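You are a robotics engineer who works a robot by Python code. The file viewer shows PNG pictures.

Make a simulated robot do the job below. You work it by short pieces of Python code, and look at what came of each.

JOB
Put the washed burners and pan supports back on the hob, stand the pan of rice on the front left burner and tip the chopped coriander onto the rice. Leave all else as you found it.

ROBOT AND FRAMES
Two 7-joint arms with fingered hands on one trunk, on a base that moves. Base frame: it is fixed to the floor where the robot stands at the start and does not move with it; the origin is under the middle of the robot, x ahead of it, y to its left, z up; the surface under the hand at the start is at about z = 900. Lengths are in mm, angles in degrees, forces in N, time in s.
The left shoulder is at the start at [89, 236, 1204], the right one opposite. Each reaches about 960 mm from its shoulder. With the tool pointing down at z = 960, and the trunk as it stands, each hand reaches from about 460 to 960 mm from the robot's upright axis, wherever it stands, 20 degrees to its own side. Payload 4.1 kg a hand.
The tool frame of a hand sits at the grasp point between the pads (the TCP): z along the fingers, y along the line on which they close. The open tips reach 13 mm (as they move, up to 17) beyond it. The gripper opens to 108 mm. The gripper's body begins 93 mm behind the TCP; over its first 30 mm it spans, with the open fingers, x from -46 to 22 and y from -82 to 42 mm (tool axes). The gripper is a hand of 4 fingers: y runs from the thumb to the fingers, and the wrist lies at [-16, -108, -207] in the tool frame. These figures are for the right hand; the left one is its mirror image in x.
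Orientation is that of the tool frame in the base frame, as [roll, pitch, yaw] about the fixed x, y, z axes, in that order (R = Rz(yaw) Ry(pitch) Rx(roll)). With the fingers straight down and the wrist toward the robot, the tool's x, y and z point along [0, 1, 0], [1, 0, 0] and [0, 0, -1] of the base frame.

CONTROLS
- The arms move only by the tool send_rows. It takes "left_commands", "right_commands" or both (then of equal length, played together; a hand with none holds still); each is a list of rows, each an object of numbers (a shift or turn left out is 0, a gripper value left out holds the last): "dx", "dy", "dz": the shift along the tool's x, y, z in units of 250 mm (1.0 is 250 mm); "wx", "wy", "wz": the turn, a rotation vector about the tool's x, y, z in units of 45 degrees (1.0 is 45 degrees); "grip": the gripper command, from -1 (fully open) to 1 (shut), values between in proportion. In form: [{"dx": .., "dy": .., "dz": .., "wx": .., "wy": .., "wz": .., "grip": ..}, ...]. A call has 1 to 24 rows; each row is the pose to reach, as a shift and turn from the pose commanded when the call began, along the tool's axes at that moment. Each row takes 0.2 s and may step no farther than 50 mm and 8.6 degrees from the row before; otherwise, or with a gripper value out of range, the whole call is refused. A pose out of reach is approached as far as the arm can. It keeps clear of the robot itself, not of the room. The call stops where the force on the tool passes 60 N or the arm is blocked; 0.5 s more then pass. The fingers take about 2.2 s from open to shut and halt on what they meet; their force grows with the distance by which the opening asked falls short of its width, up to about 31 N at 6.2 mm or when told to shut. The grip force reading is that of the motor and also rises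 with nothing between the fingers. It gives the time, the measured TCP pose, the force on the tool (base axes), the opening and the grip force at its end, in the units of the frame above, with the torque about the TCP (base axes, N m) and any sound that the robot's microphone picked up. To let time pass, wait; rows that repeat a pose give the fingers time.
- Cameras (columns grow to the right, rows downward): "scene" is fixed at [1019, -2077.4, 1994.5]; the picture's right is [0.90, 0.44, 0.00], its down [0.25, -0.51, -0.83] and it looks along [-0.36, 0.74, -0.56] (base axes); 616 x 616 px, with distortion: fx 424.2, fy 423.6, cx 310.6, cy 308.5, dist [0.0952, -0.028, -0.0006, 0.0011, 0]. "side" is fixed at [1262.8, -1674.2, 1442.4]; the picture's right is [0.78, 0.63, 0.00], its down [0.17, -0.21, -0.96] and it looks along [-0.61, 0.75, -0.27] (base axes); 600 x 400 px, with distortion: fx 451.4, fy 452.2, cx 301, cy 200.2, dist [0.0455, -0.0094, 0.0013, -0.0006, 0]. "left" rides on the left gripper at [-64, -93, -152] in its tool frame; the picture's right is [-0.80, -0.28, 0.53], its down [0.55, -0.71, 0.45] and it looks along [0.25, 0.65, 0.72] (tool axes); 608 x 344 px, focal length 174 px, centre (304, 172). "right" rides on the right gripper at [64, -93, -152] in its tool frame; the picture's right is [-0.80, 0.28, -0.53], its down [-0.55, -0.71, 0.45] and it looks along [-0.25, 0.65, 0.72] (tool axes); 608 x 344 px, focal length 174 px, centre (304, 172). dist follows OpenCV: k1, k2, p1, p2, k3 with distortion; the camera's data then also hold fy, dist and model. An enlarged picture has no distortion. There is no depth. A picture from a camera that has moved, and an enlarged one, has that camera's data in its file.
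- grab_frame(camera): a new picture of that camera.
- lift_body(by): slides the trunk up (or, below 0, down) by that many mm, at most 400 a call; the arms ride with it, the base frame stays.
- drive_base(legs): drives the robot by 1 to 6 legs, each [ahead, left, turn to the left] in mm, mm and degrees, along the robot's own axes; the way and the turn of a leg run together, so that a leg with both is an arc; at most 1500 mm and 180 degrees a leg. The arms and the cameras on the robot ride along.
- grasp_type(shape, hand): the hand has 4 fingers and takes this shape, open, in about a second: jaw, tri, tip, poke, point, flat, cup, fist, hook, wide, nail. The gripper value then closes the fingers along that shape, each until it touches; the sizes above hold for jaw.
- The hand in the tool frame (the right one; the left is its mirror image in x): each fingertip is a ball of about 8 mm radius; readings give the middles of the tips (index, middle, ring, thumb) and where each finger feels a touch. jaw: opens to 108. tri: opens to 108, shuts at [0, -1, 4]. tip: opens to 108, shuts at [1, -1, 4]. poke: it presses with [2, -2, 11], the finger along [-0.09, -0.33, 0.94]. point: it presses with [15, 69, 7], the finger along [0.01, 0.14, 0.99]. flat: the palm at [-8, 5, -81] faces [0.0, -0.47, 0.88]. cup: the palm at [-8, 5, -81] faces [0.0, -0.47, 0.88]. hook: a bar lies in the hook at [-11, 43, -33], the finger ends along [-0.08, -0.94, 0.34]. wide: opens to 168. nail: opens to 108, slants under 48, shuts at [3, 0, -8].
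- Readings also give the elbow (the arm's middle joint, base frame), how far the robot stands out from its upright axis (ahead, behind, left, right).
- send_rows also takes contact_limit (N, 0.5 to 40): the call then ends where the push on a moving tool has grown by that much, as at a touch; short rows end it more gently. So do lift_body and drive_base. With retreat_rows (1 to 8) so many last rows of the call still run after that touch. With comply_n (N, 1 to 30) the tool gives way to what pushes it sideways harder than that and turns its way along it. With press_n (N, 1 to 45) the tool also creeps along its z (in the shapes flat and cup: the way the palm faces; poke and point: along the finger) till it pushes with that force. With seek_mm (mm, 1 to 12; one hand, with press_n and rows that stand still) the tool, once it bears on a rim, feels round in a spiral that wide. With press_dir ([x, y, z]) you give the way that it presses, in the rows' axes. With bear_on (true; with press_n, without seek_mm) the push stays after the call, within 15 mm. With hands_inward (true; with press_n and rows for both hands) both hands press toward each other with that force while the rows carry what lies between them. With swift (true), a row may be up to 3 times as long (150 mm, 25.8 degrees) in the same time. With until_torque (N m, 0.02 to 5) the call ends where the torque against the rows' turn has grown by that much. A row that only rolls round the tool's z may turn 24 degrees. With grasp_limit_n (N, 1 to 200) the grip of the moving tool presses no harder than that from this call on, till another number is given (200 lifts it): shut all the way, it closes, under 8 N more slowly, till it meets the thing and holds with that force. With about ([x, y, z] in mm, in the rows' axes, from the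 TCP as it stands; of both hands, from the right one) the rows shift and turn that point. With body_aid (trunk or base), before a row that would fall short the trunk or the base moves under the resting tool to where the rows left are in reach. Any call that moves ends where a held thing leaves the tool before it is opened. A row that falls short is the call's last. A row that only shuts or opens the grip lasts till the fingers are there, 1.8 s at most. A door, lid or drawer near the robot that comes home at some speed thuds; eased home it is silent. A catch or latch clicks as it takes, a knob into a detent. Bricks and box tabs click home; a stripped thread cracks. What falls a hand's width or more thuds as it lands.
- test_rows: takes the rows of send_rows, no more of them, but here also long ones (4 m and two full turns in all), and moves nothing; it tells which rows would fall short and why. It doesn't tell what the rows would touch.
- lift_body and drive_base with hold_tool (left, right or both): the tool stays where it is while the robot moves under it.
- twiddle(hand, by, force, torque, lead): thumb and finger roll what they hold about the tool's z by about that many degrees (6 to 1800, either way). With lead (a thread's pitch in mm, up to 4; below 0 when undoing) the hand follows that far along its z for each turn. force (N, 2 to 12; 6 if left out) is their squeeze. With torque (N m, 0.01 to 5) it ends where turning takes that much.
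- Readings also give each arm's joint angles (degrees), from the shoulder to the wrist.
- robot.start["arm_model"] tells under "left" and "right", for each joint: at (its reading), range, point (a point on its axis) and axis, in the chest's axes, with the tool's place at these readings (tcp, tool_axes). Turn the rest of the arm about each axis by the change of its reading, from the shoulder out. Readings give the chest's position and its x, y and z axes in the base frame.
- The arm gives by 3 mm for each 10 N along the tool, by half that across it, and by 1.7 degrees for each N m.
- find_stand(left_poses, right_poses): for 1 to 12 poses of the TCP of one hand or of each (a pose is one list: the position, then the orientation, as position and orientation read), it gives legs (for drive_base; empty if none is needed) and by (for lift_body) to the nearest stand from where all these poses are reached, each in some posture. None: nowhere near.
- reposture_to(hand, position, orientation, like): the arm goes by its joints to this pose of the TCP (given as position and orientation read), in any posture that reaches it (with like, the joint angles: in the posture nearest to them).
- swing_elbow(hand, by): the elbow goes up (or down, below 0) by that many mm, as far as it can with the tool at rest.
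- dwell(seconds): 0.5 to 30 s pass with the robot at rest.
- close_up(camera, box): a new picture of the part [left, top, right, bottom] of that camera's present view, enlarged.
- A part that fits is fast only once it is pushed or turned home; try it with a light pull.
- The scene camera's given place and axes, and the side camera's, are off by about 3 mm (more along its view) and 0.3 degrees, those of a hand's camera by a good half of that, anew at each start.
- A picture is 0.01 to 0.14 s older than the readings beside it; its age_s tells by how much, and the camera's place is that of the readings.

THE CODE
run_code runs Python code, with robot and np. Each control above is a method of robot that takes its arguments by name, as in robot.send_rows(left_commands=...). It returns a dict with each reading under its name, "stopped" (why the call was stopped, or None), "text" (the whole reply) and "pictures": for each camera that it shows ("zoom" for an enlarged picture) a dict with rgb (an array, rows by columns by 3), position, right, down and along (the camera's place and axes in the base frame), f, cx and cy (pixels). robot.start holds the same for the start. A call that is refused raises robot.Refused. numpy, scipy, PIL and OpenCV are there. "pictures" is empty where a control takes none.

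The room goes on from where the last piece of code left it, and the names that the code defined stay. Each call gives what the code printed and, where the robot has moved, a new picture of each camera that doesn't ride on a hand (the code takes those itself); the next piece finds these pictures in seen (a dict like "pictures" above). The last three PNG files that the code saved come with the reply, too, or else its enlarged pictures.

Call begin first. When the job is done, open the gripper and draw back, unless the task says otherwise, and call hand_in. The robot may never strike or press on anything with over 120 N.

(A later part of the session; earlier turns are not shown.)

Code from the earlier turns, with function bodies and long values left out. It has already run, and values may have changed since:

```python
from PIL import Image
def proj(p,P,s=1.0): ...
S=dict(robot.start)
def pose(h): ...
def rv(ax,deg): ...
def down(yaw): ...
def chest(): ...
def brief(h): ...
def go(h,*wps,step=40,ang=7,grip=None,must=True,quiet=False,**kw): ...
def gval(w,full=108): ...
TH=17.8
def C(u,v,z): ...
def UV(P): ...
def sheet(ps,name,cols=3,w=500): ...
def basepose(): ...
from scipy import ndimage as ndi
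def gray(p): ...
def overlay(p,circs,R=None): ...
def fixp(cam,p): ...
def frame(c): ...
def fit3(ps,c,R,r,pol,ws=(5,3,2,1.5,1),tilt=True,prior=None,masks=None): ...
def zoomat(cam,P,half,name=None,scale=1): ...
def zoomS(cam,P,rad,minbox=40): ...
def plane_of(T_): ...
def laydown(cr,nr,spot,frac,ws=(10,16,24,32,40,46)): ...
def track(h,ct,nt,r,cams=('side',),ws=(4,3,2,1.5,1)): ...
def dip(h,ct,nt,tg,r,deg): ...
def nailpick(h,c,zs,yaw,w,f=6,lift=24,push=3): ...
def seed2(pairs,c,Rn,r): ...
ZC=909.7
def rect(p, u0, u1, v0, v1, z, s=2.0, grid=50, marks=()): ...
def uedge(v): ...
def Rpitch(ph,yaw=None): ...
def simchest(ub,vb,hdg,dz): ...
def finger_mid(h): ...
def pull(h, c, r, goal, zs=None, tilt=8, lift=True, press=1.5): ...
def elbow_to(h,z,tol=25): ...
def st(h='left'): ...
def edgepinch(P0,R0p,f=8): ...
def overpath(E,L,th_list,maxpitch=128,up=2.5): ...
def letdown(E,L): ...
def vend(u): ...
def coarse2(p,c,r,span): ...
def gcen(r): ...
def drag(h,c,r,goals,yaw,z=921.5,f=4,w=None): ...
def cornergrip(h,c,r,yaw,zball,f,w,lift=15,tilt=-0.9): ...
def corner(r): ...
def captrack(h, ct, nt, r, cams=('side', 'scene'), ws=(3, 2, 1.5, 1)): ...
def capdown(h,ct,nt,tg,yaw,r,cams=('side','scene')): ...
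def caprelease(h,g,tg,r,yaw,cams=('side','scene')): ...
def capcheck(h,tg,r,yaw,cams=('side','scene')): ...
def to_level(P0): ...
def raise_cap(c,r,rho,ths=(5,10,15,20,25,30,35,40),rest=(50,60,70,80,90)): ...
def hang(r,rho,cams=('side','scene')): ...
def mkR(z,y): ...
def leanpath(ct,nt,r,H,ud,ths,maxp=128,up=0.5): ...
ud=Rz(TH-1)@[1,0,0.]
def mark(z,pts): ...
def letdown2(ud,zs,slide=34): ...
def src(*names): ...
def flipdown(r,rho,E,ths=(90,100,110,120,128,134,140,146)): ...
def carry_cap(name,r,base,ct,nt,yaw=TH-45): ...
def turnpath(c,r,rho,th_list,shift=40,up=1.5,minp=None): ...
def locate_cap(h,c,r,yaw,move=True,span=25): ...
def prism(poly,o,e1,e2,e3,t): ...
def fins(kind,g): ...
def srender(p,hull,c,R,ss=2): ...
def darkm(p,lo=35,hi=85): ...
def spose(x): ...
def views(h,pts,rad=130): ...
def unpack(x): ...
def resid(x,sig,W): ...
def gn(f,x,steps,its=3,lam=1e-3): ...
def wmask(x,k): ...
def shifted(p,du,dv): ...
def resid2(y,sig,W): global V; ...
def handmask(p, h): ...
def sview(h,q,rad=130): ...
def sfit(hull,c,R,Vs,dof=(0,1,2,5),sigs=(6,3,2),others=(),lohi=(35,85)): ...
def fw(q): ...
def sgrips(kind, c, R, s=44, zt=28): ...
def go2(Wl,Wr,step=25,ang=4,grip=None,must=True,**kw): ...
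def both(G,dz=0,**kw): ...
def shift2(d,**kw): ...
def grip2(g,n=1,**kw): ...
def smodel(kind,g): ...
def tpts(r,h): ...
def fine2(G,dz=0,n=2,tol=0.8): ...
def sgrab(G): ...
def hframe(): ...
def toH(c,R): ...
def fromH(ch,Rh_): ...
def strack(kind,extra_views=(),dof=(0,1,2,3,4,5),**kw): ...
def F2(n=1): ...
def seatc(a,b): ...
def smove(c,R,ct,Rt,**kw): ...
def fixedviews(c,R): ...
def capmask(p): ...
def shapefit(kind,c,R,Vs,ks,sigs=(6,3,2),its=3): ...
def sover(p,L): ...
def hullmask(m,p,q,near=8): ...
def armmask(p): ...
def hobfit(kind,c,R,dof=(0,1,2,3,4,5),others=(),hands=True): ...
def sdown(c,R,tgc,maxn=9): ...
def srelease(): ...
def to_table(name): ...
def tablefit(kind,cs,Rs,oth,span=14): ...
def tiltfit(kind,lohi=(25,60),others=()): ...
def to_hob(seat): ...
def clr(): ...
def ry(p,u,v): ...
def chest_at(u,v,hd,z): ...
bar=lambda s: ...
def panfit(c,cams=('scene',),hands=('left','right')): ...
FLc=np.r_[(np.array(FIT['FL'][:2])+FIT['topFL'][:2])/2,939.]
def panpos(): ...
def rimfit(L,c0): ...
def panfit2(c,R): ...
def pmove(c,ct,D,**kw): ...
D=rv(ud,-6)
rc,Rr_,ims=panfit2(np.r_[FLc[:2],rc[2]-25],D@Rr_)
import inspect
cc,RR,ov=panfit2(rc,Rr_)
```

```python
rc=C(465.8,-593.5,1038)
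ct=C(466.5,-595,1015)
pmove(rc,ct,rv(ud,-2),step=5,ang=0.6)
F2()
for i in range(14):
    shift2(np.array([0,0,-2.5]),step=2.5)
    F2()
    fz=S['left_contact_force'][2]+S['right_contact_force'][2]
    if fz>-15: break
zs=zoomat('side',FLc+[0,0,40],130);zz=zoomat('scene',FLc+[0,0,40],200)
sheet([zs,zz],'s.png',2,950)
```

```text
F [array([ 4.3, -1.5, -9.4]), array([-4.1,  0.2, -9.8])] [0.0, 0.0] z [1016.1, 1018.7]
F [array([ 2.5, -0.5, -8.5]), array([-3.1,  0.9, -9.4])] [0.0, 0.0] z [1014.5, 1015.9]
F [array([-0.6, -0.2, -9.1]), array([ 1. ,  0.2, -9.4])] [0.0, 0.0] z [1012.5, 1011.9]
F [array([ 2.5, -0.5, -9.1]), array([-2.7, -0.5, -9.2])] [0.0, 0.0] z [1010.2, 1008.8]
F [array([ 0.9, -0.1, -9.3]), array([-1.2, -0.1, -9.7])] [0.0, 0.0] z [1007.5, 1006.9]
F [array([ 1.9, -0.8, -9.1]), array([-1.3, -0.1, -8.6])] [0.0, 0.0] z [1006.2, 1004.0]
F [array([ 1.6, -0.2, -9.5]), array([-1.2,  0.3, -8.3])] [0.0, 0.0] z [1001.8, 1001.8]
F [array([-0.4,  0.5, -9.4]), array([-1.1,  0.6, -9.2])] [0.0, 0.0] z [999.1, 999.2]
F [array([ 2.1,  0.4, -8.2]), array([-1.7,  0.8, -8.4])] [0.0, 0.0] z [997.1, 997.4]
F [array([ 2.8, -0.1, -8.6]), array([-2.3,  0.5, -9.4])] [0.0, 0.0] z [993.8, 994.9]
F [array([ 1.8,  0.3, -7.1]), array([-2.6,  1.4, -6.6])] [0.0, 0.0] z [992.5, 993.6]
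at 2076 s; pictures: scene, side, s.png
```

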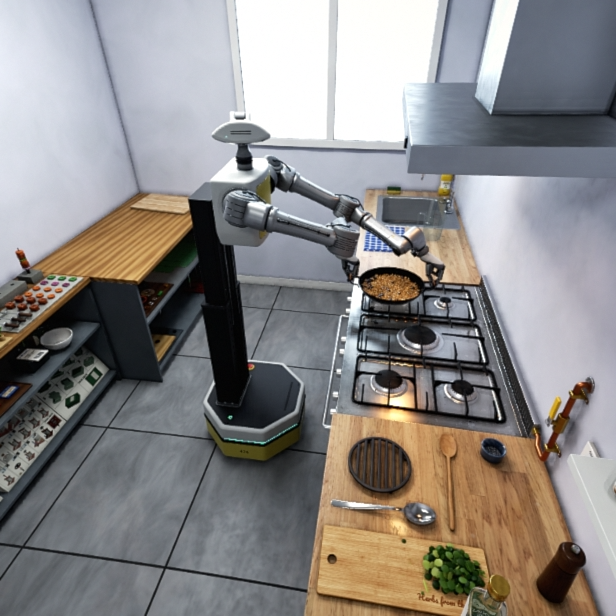

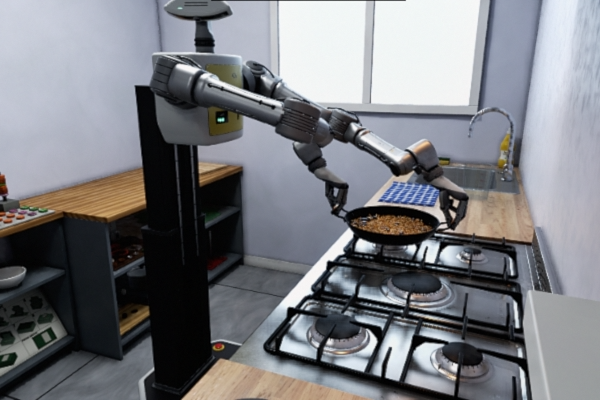

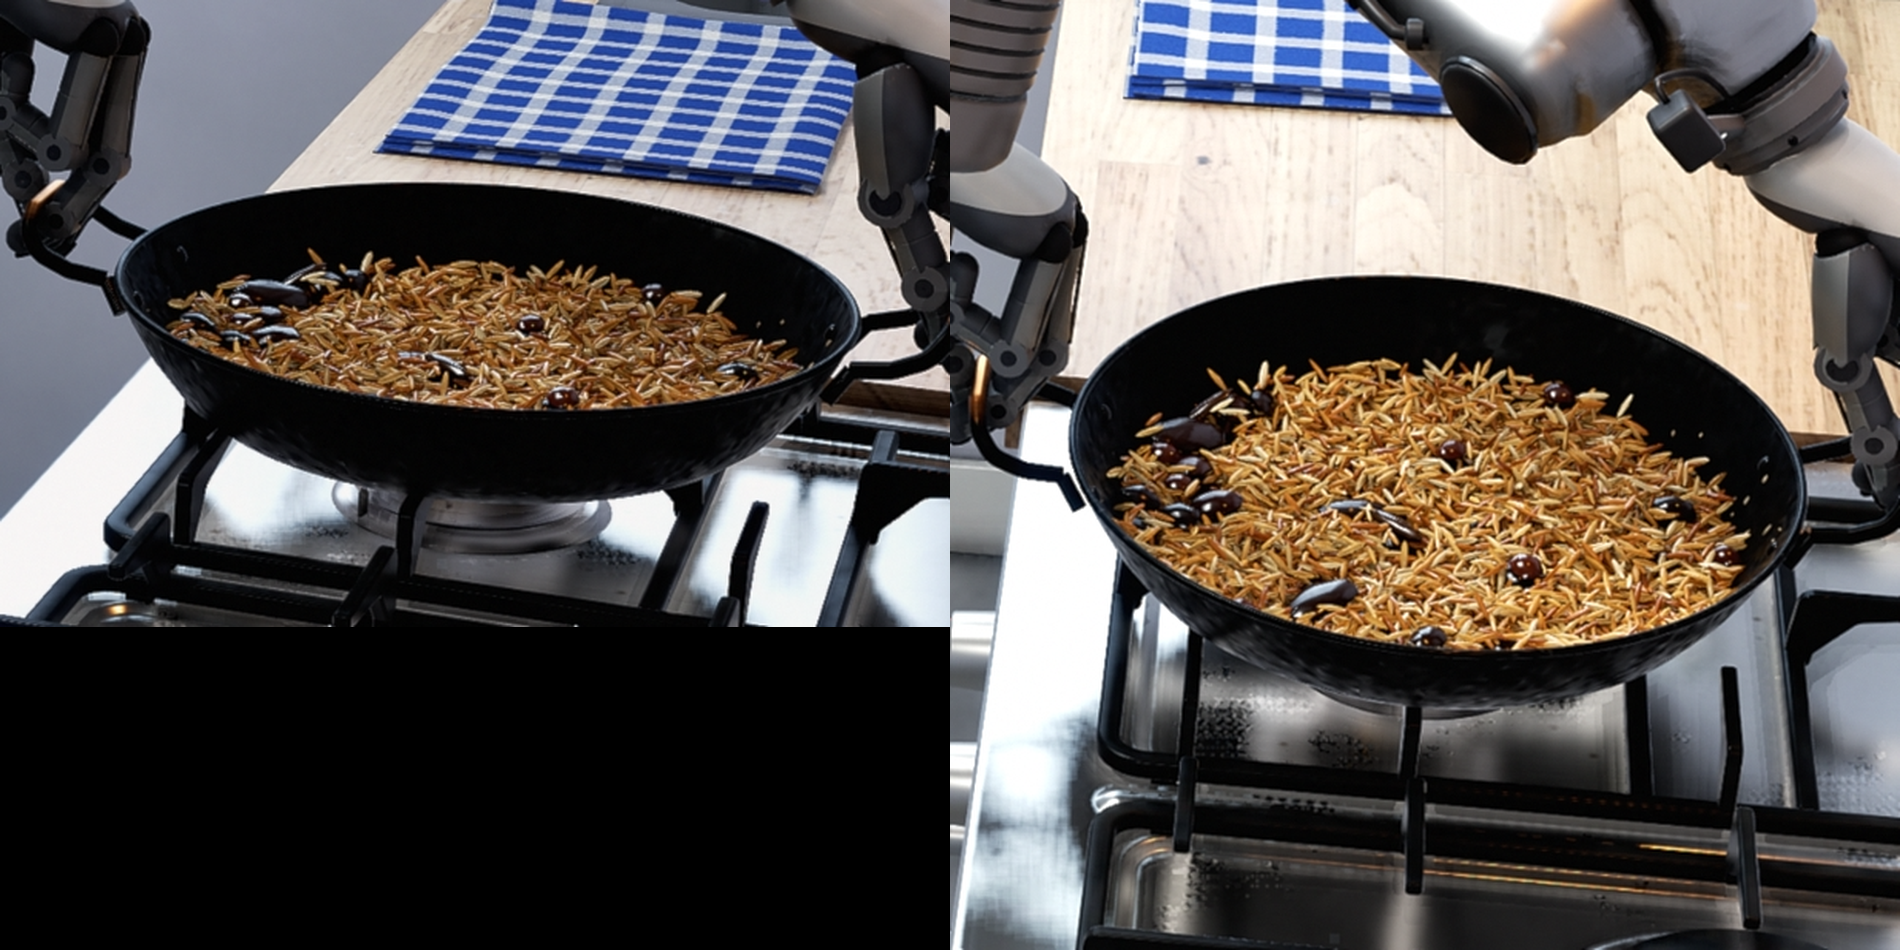

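```python
for i in range(8):
    shift2(np.array([0,0,-1.5]),step=2.5)
    F2()
    fz=S['left_contact_force'][2]+S['right_contact_force'][2]
    if fz>-3: break
cc,RR,ov=panfit2(C(466.5,-595,991),np.eye(3))
sheet(ov,'s.png',2,950)
```

```text
F [array([ 3.6,  0.4, -4.9]), array([-3.9, -0.4, -6.3])] [0.0, 0.0] z [991.1, 993.4]
F [array([ 3.4, -0.2, -3.6]), array([-3.8,  0.7, -3. ])] [0.0, 0.0] z [990.7, 991.9]
F [array([ 3.1, -0.6, -2.9]), array([-1.2, -1. , -3.7])] [0.0, 0.0] z [991.6, 990.2]
F [array([ 2. , -0.3, -2.2]), array([-2.5,  1.7, -0.9])] [0.0, 0.0] z [989.2, 989.7]
F [array([ 4. , -1.2,  0.4]), array([-1.3,  0.9, -0.1])] [0.0, 0.0] z [988.3, 987.6]
rim [ 466.2 -594.3  990.5] tilt [-0.1 -0.5] 86
at 2082 s; pictures: scene, side, s.png
```

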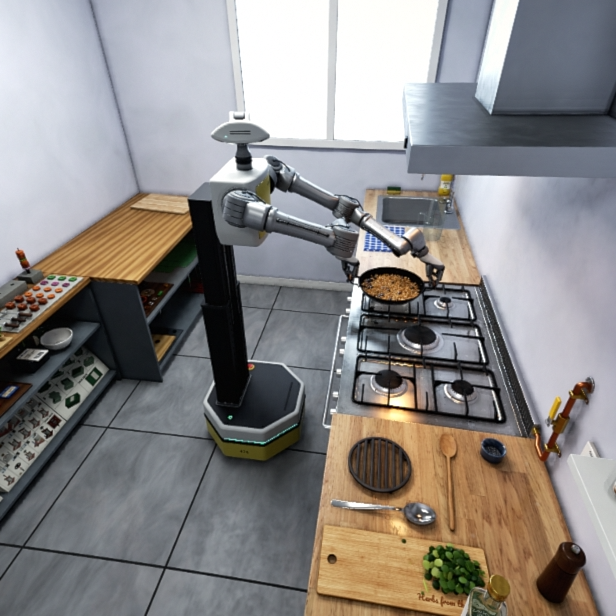

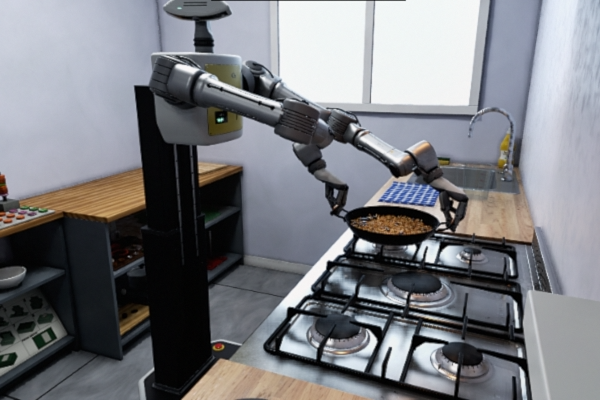

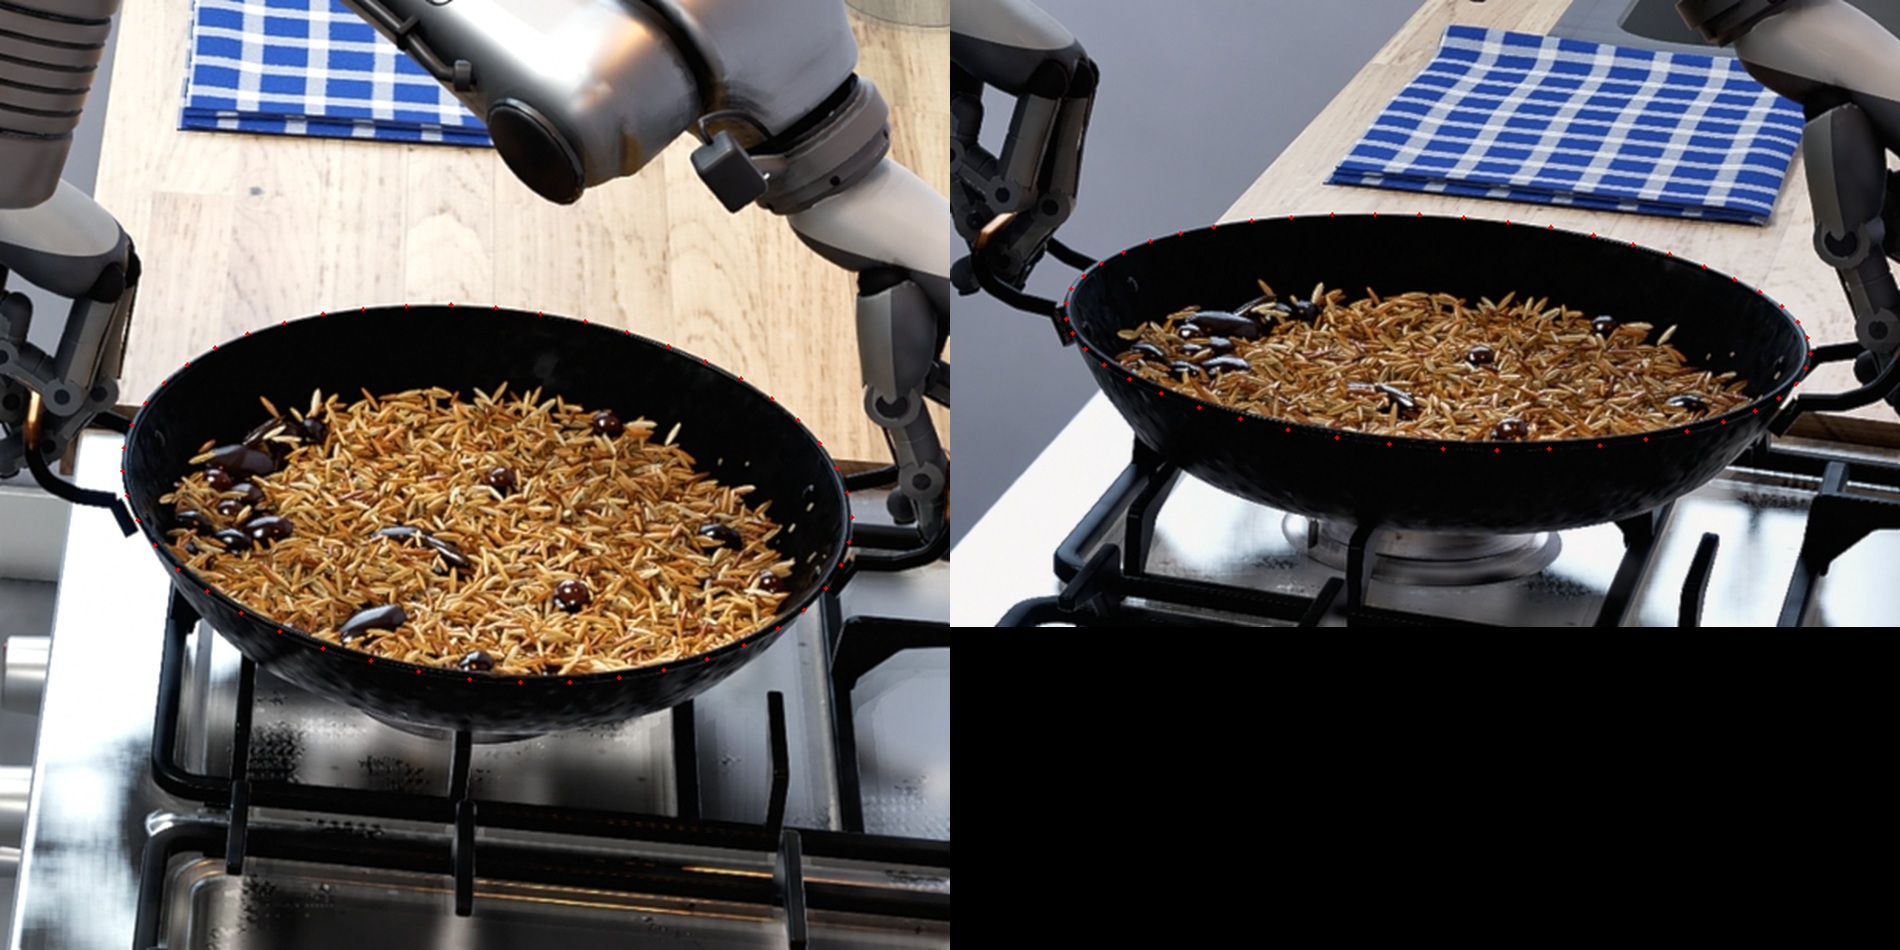

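```python
for w in (5,10,17,24):
    grip2(gval(w),n=2);F2()
    print(S['left_fingertips'],S['right_fingertips'])
r=F2()
for h in('left','right'):
    print(h,[None if p is None else np.round(UV(p)) for p in tpts(r,h)]);P,R=pose(h);print(UV(P),[np.round(UV(P+R@np.array(t))) for t in S[h+'_fingertips']])
sheet([zoomat('side',C(283,-595,1010),50),zoomat('side',C(650,-595,1010),50),zoomat('scene',C(283,-595,1010),70),zoomat('scene',C(650,-595,1010),70)],'s.png',2,800)
```

```text
F [array([-0.3, -0.7,  0.5]), array([-0.9, -0. , -0.3])] [4.3, 4.7] z [990.4, 989.6]
[[-9.0, 10.4, 3.7], [9.2, 10.3, 4.8], [26.8, -7.2, -60.4], [-0.8, -11.5, 4.7]] [[10.2, 9.9, 3.9], [-9.1, 10.3, 3.8], [-26.6, -6.9, -59.6], [1.0, -11.2, 3.1]]
F [array([-0.3, -0.1,  0.6]), array([0.4, 0.2, 0.4])] [8.5, 9.7] z [989.7, 989.7]
[[-9.1, 12.1, 4.1], [9.2, 11.7, 3.6], [26.8, -7.2, -60.4], [0.0, -14.0, 3.8]] [[9.3, 12.9, 3.9], [-9.3, 12.9, 4.2], [-26.6, -6.9, -59.6], [0.4, -13.3, 3.3]]
F [array([ 0.2, -0.7,  0.1]), array([ 1. , -0.5,  0.1])] [15.6, 15.9] z [989.7, 989.7]
[[-8.7, 15.7, 4.0], [8.4, 15.5, 3.4], [26.8, -7.2, -60.4], [0.3, -17.1, 3.4]] [[10.6, 16.2, 4.2], [-9.3, 15.9, 5.2], [-26.6, -6.9, -59.6], [0.0, -17.8, 2.7]]
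F [array([-0.2,  1.1, -0.3]), array([-1.3, -0.6,  1.1])] [21.7, 24.0] z [989.8, 990.0]
[[-9.3, 18.8, 4.2], [8.5, 19.3, 3.9], [26.8, -7.2, -60.4], [1.9, -20.8, 3.4]] [[10.2, 19.4, 3.9], [-8.7, 18.8, 3.5], [-26.6, -6.9, -59.6], [-1.3, -20.4, 3.7]]
F [array([ 1.2,  0.4, -0.7]), array([-0.5, -0.4,  0.8])] [21.7, 23.8] z [989.9, 990.1]
left [None, None, None, None]
[ 644.6 -598.5  989.9] [array([ 663., -609.,  987.]), array([ 664., -591.,  985.]), array([ 638., -563., 1046.]), array([ 624., -597.,  986.])]
right [None, array([ 318., -598.,  991.]), None, None]
[ 276.8 -590.1  990.1] [array([ 296., -581.,  985.]), array([ 296., -600.,  987.]), array([ 269., -608., 1053.]), array([ 256., -591.,  986.])]
at 2091 s; pictures: scene, side, s.png
```

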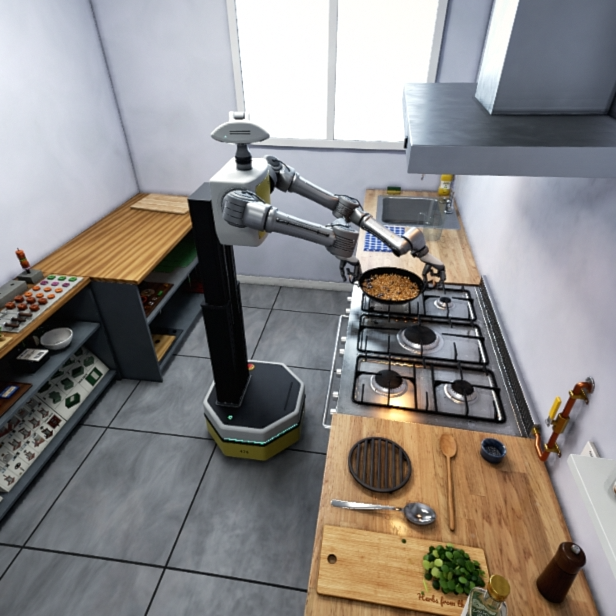

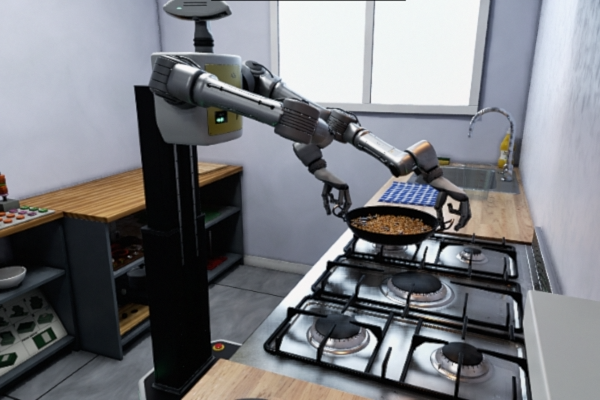

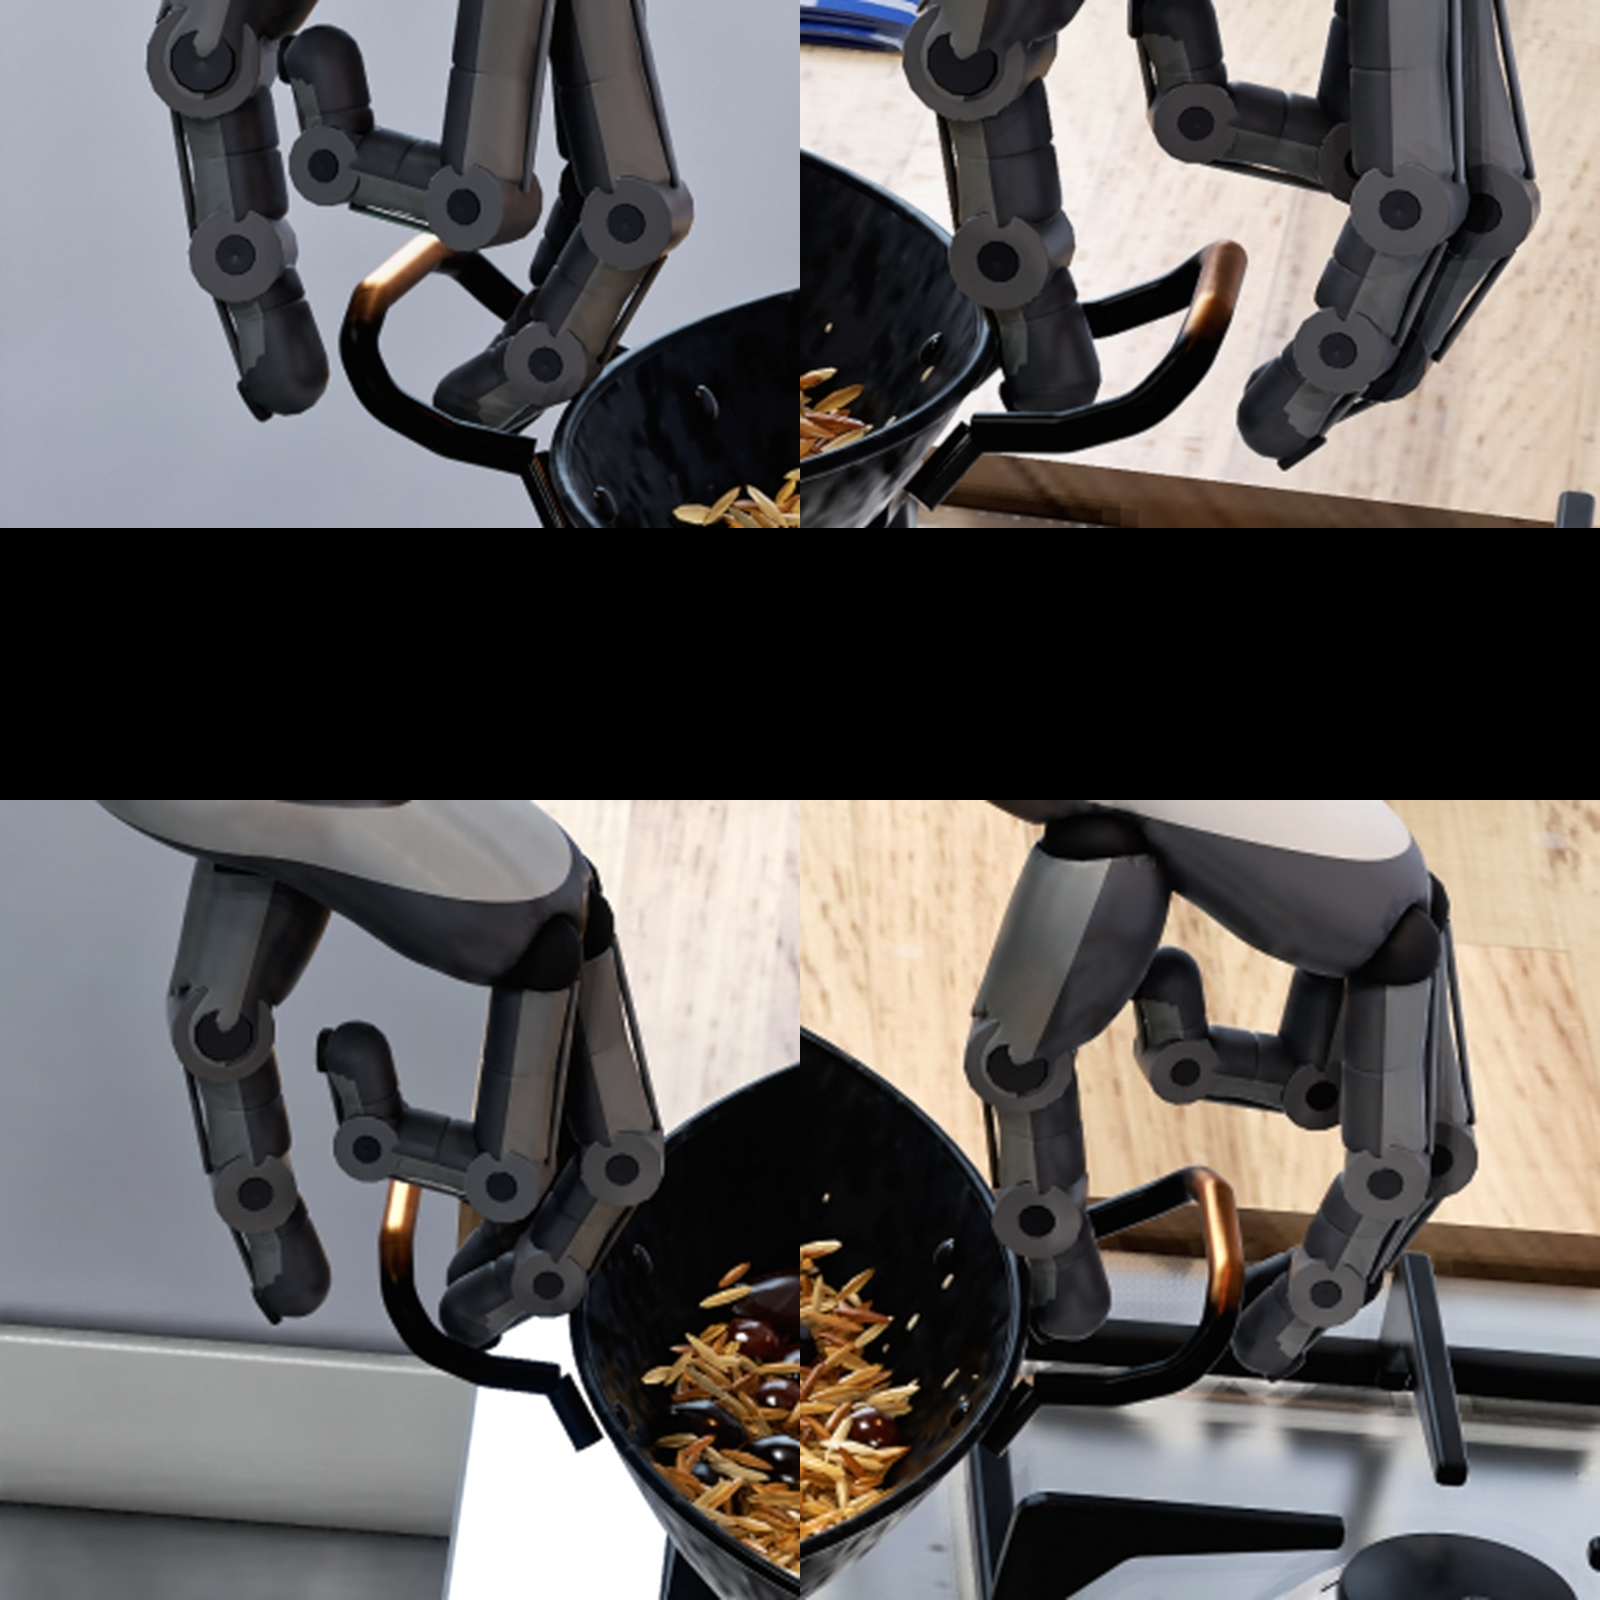

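```python
Pl,Rl=pose('left');Pr,Rr=pose('right')
go2([(Pl+C(2,0,5),Rl),(Pl+C(5,0,12),Rl),(Pl+C(5,0,45),Rl)],[(Pr+C(0,0,5),Rr),(Pr+C(4,0,12),Rr),(Pr+C(5,0,45),Rr)],step=4,contact_limit=4)
F2()
shift2(np.array([0,0,90.]),step=25)
F2()
cc,RR,ov=panfit2(C(466.5,-595,991),np.eye(3))
sheet(ov+[frame('left'),frame('right')],'s.png',2,950)
```

```text
F [array([ 0.5, -1. , -0.3]), array([ 0.8, -0.9,  0.2])] [21.7, 23.4] z [1028.8, 1029.4]
F [array([ 0.2, -0.4, -0.5]), array([ 1.2,  0.6, -1.2])] [21.4, 23.4] z [1118.8, 1120.3]
rim [ 465.4 -594.   990.5] tilt [-0.1 -0.5] 86
at 2097 s; pictures: scene, side, s.png
```

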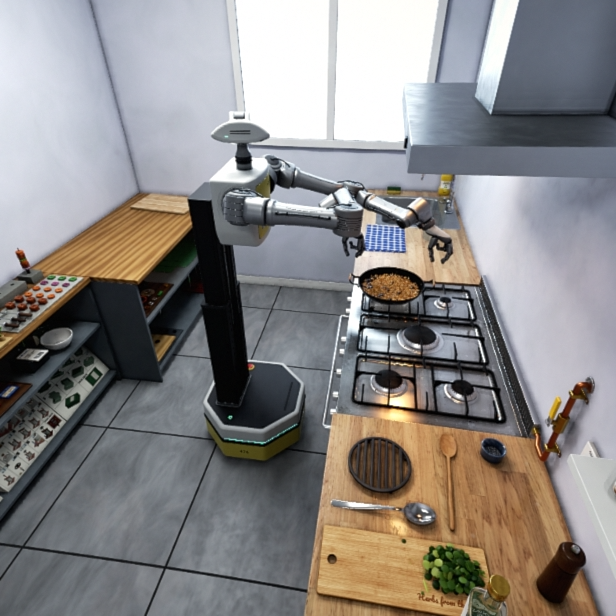

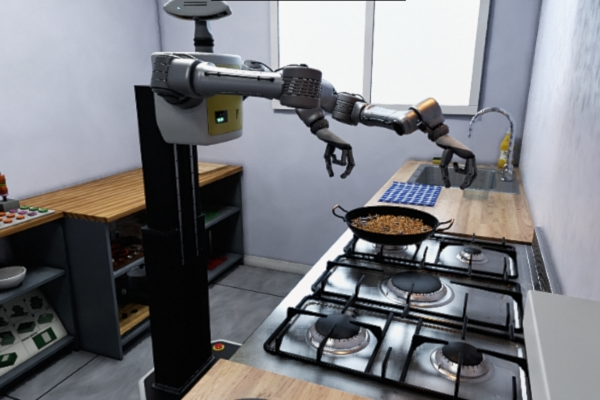

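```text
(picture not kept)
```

```python
PANC=cc.copy();PANV=[zoomat('scene',cc,220),zoomat('side',cc,150)]
B,hd=basepose();print(UV(B),hd-TH,S['chest position'] if 'chest position' in S else chest()[0])
go('left',(C(330,-480,1150),down(TH-1)))
go('right',(C(280,-850,1150),down(TH-1)))
brief('left');brief('right')
p=frame('scene')
BO=[fixp('scene',robot.close_up(camera='scene',box=b)['pictures']['zoom']) for b in ([305,500,421,616],[400,500,516,616],[300,416,520,616])]
BOARD0=BO
sheet(BO[:2],'s.png',2,980)
Image.fromarray(rect(BO[2],240,780,-1920,-1600,ZC+12,s=3)).save('r.png')
```

```text
[-206.4 -656.5    0. ] -0.48117919432032963 [6.2, -686.0, 1405.9]
  > left hand out of reach, approached as far as the arm can: row 9 (row 9: the arm would meet the other arm; short by 31.0 mm and 1.0 degrees)
left P [ 492.2 -356.7 1149.4] O [-179.7    0.9  106.7] F [0.  0.1 0.5] T [0.0, -0.03, 0.01] w 21.4 gf 0.0 q [ 49  56 -58 135  35 -90  81]
Traceback (most recent call last):
  File "code201", line 3, in <module>
    go('left',(C(330,-480,1150),down(TH-1)))
    ~~^^^^^^^^^^^^^^^^^^^^^^^^^^^^^^^^^^^^^^
  File "code6", line 82, in go
    if np.linalg.norm(pose(h)[0]-P0)>15 and must: brief(h); raise Stop('short')
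                                                            ^^^^^^^^^^^^^^^^^^^
Stop: short
at 2099 s; pictures: scene, side, 2811_zoom.png, 2812_zoom.png
```

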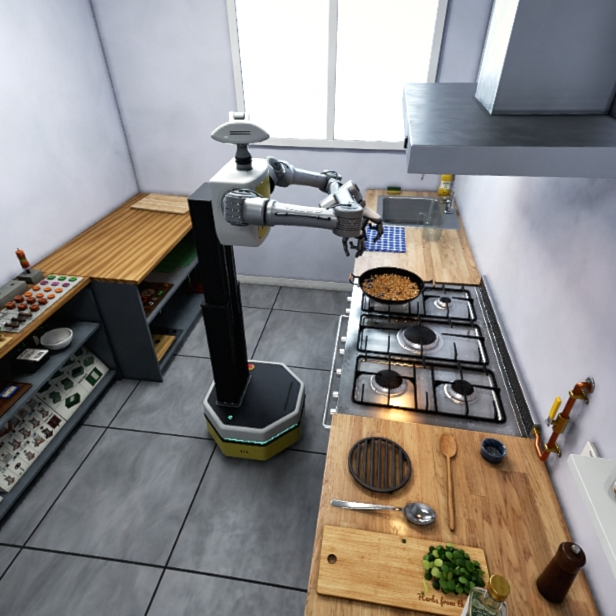

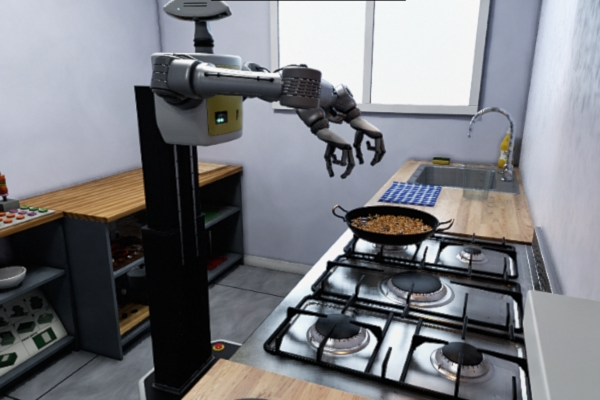

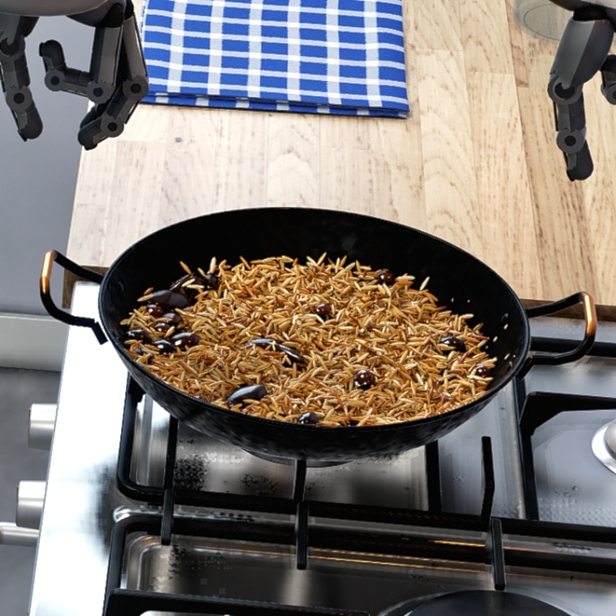

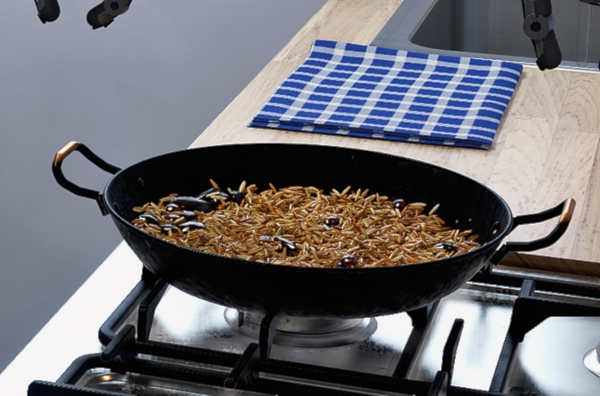

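```python
go('right',(C(300,-850,1150),down(TH-1)))
go('left',(C(330,-470,1150),down(TH-1)))
brief('left');brief('right')
p=frame('scene')
BO=[fixp('scene',robot.close_up(camera='scene',box=b)['pictures']['zoom']) for b in ([305,500,421,616],[400,500,516,616],[300,416,520,616])]
BOARD0=BO
sheet(BO[:2],'s.png',2,980)
Image.fromarray(rect(BO[2],240,780,-1920,-1600,ZC+12,s=3)).save('r.png')
```

```text
left P [ 456.1 -348.2 1149.2] O [-179.9   -0.1  106.7] F [ 0.6 -0.7  0.9] T [0.0, 0.04, 0.02] w 21.4 gf 0.0 q [ 46  60 -58 140  33 -91  82]
right P [ 543.4 -718.5 1148.6] O [-179.9    0.4  106.8] F [ 0.5 -0.8  0. ] T [0.01, 0.0, 0.02] w 23.4 gf 0.1 q [  76   69  -77  130 -129   75  -94]
at 2102 s; pictures: scene, side, s.png, r.png
```

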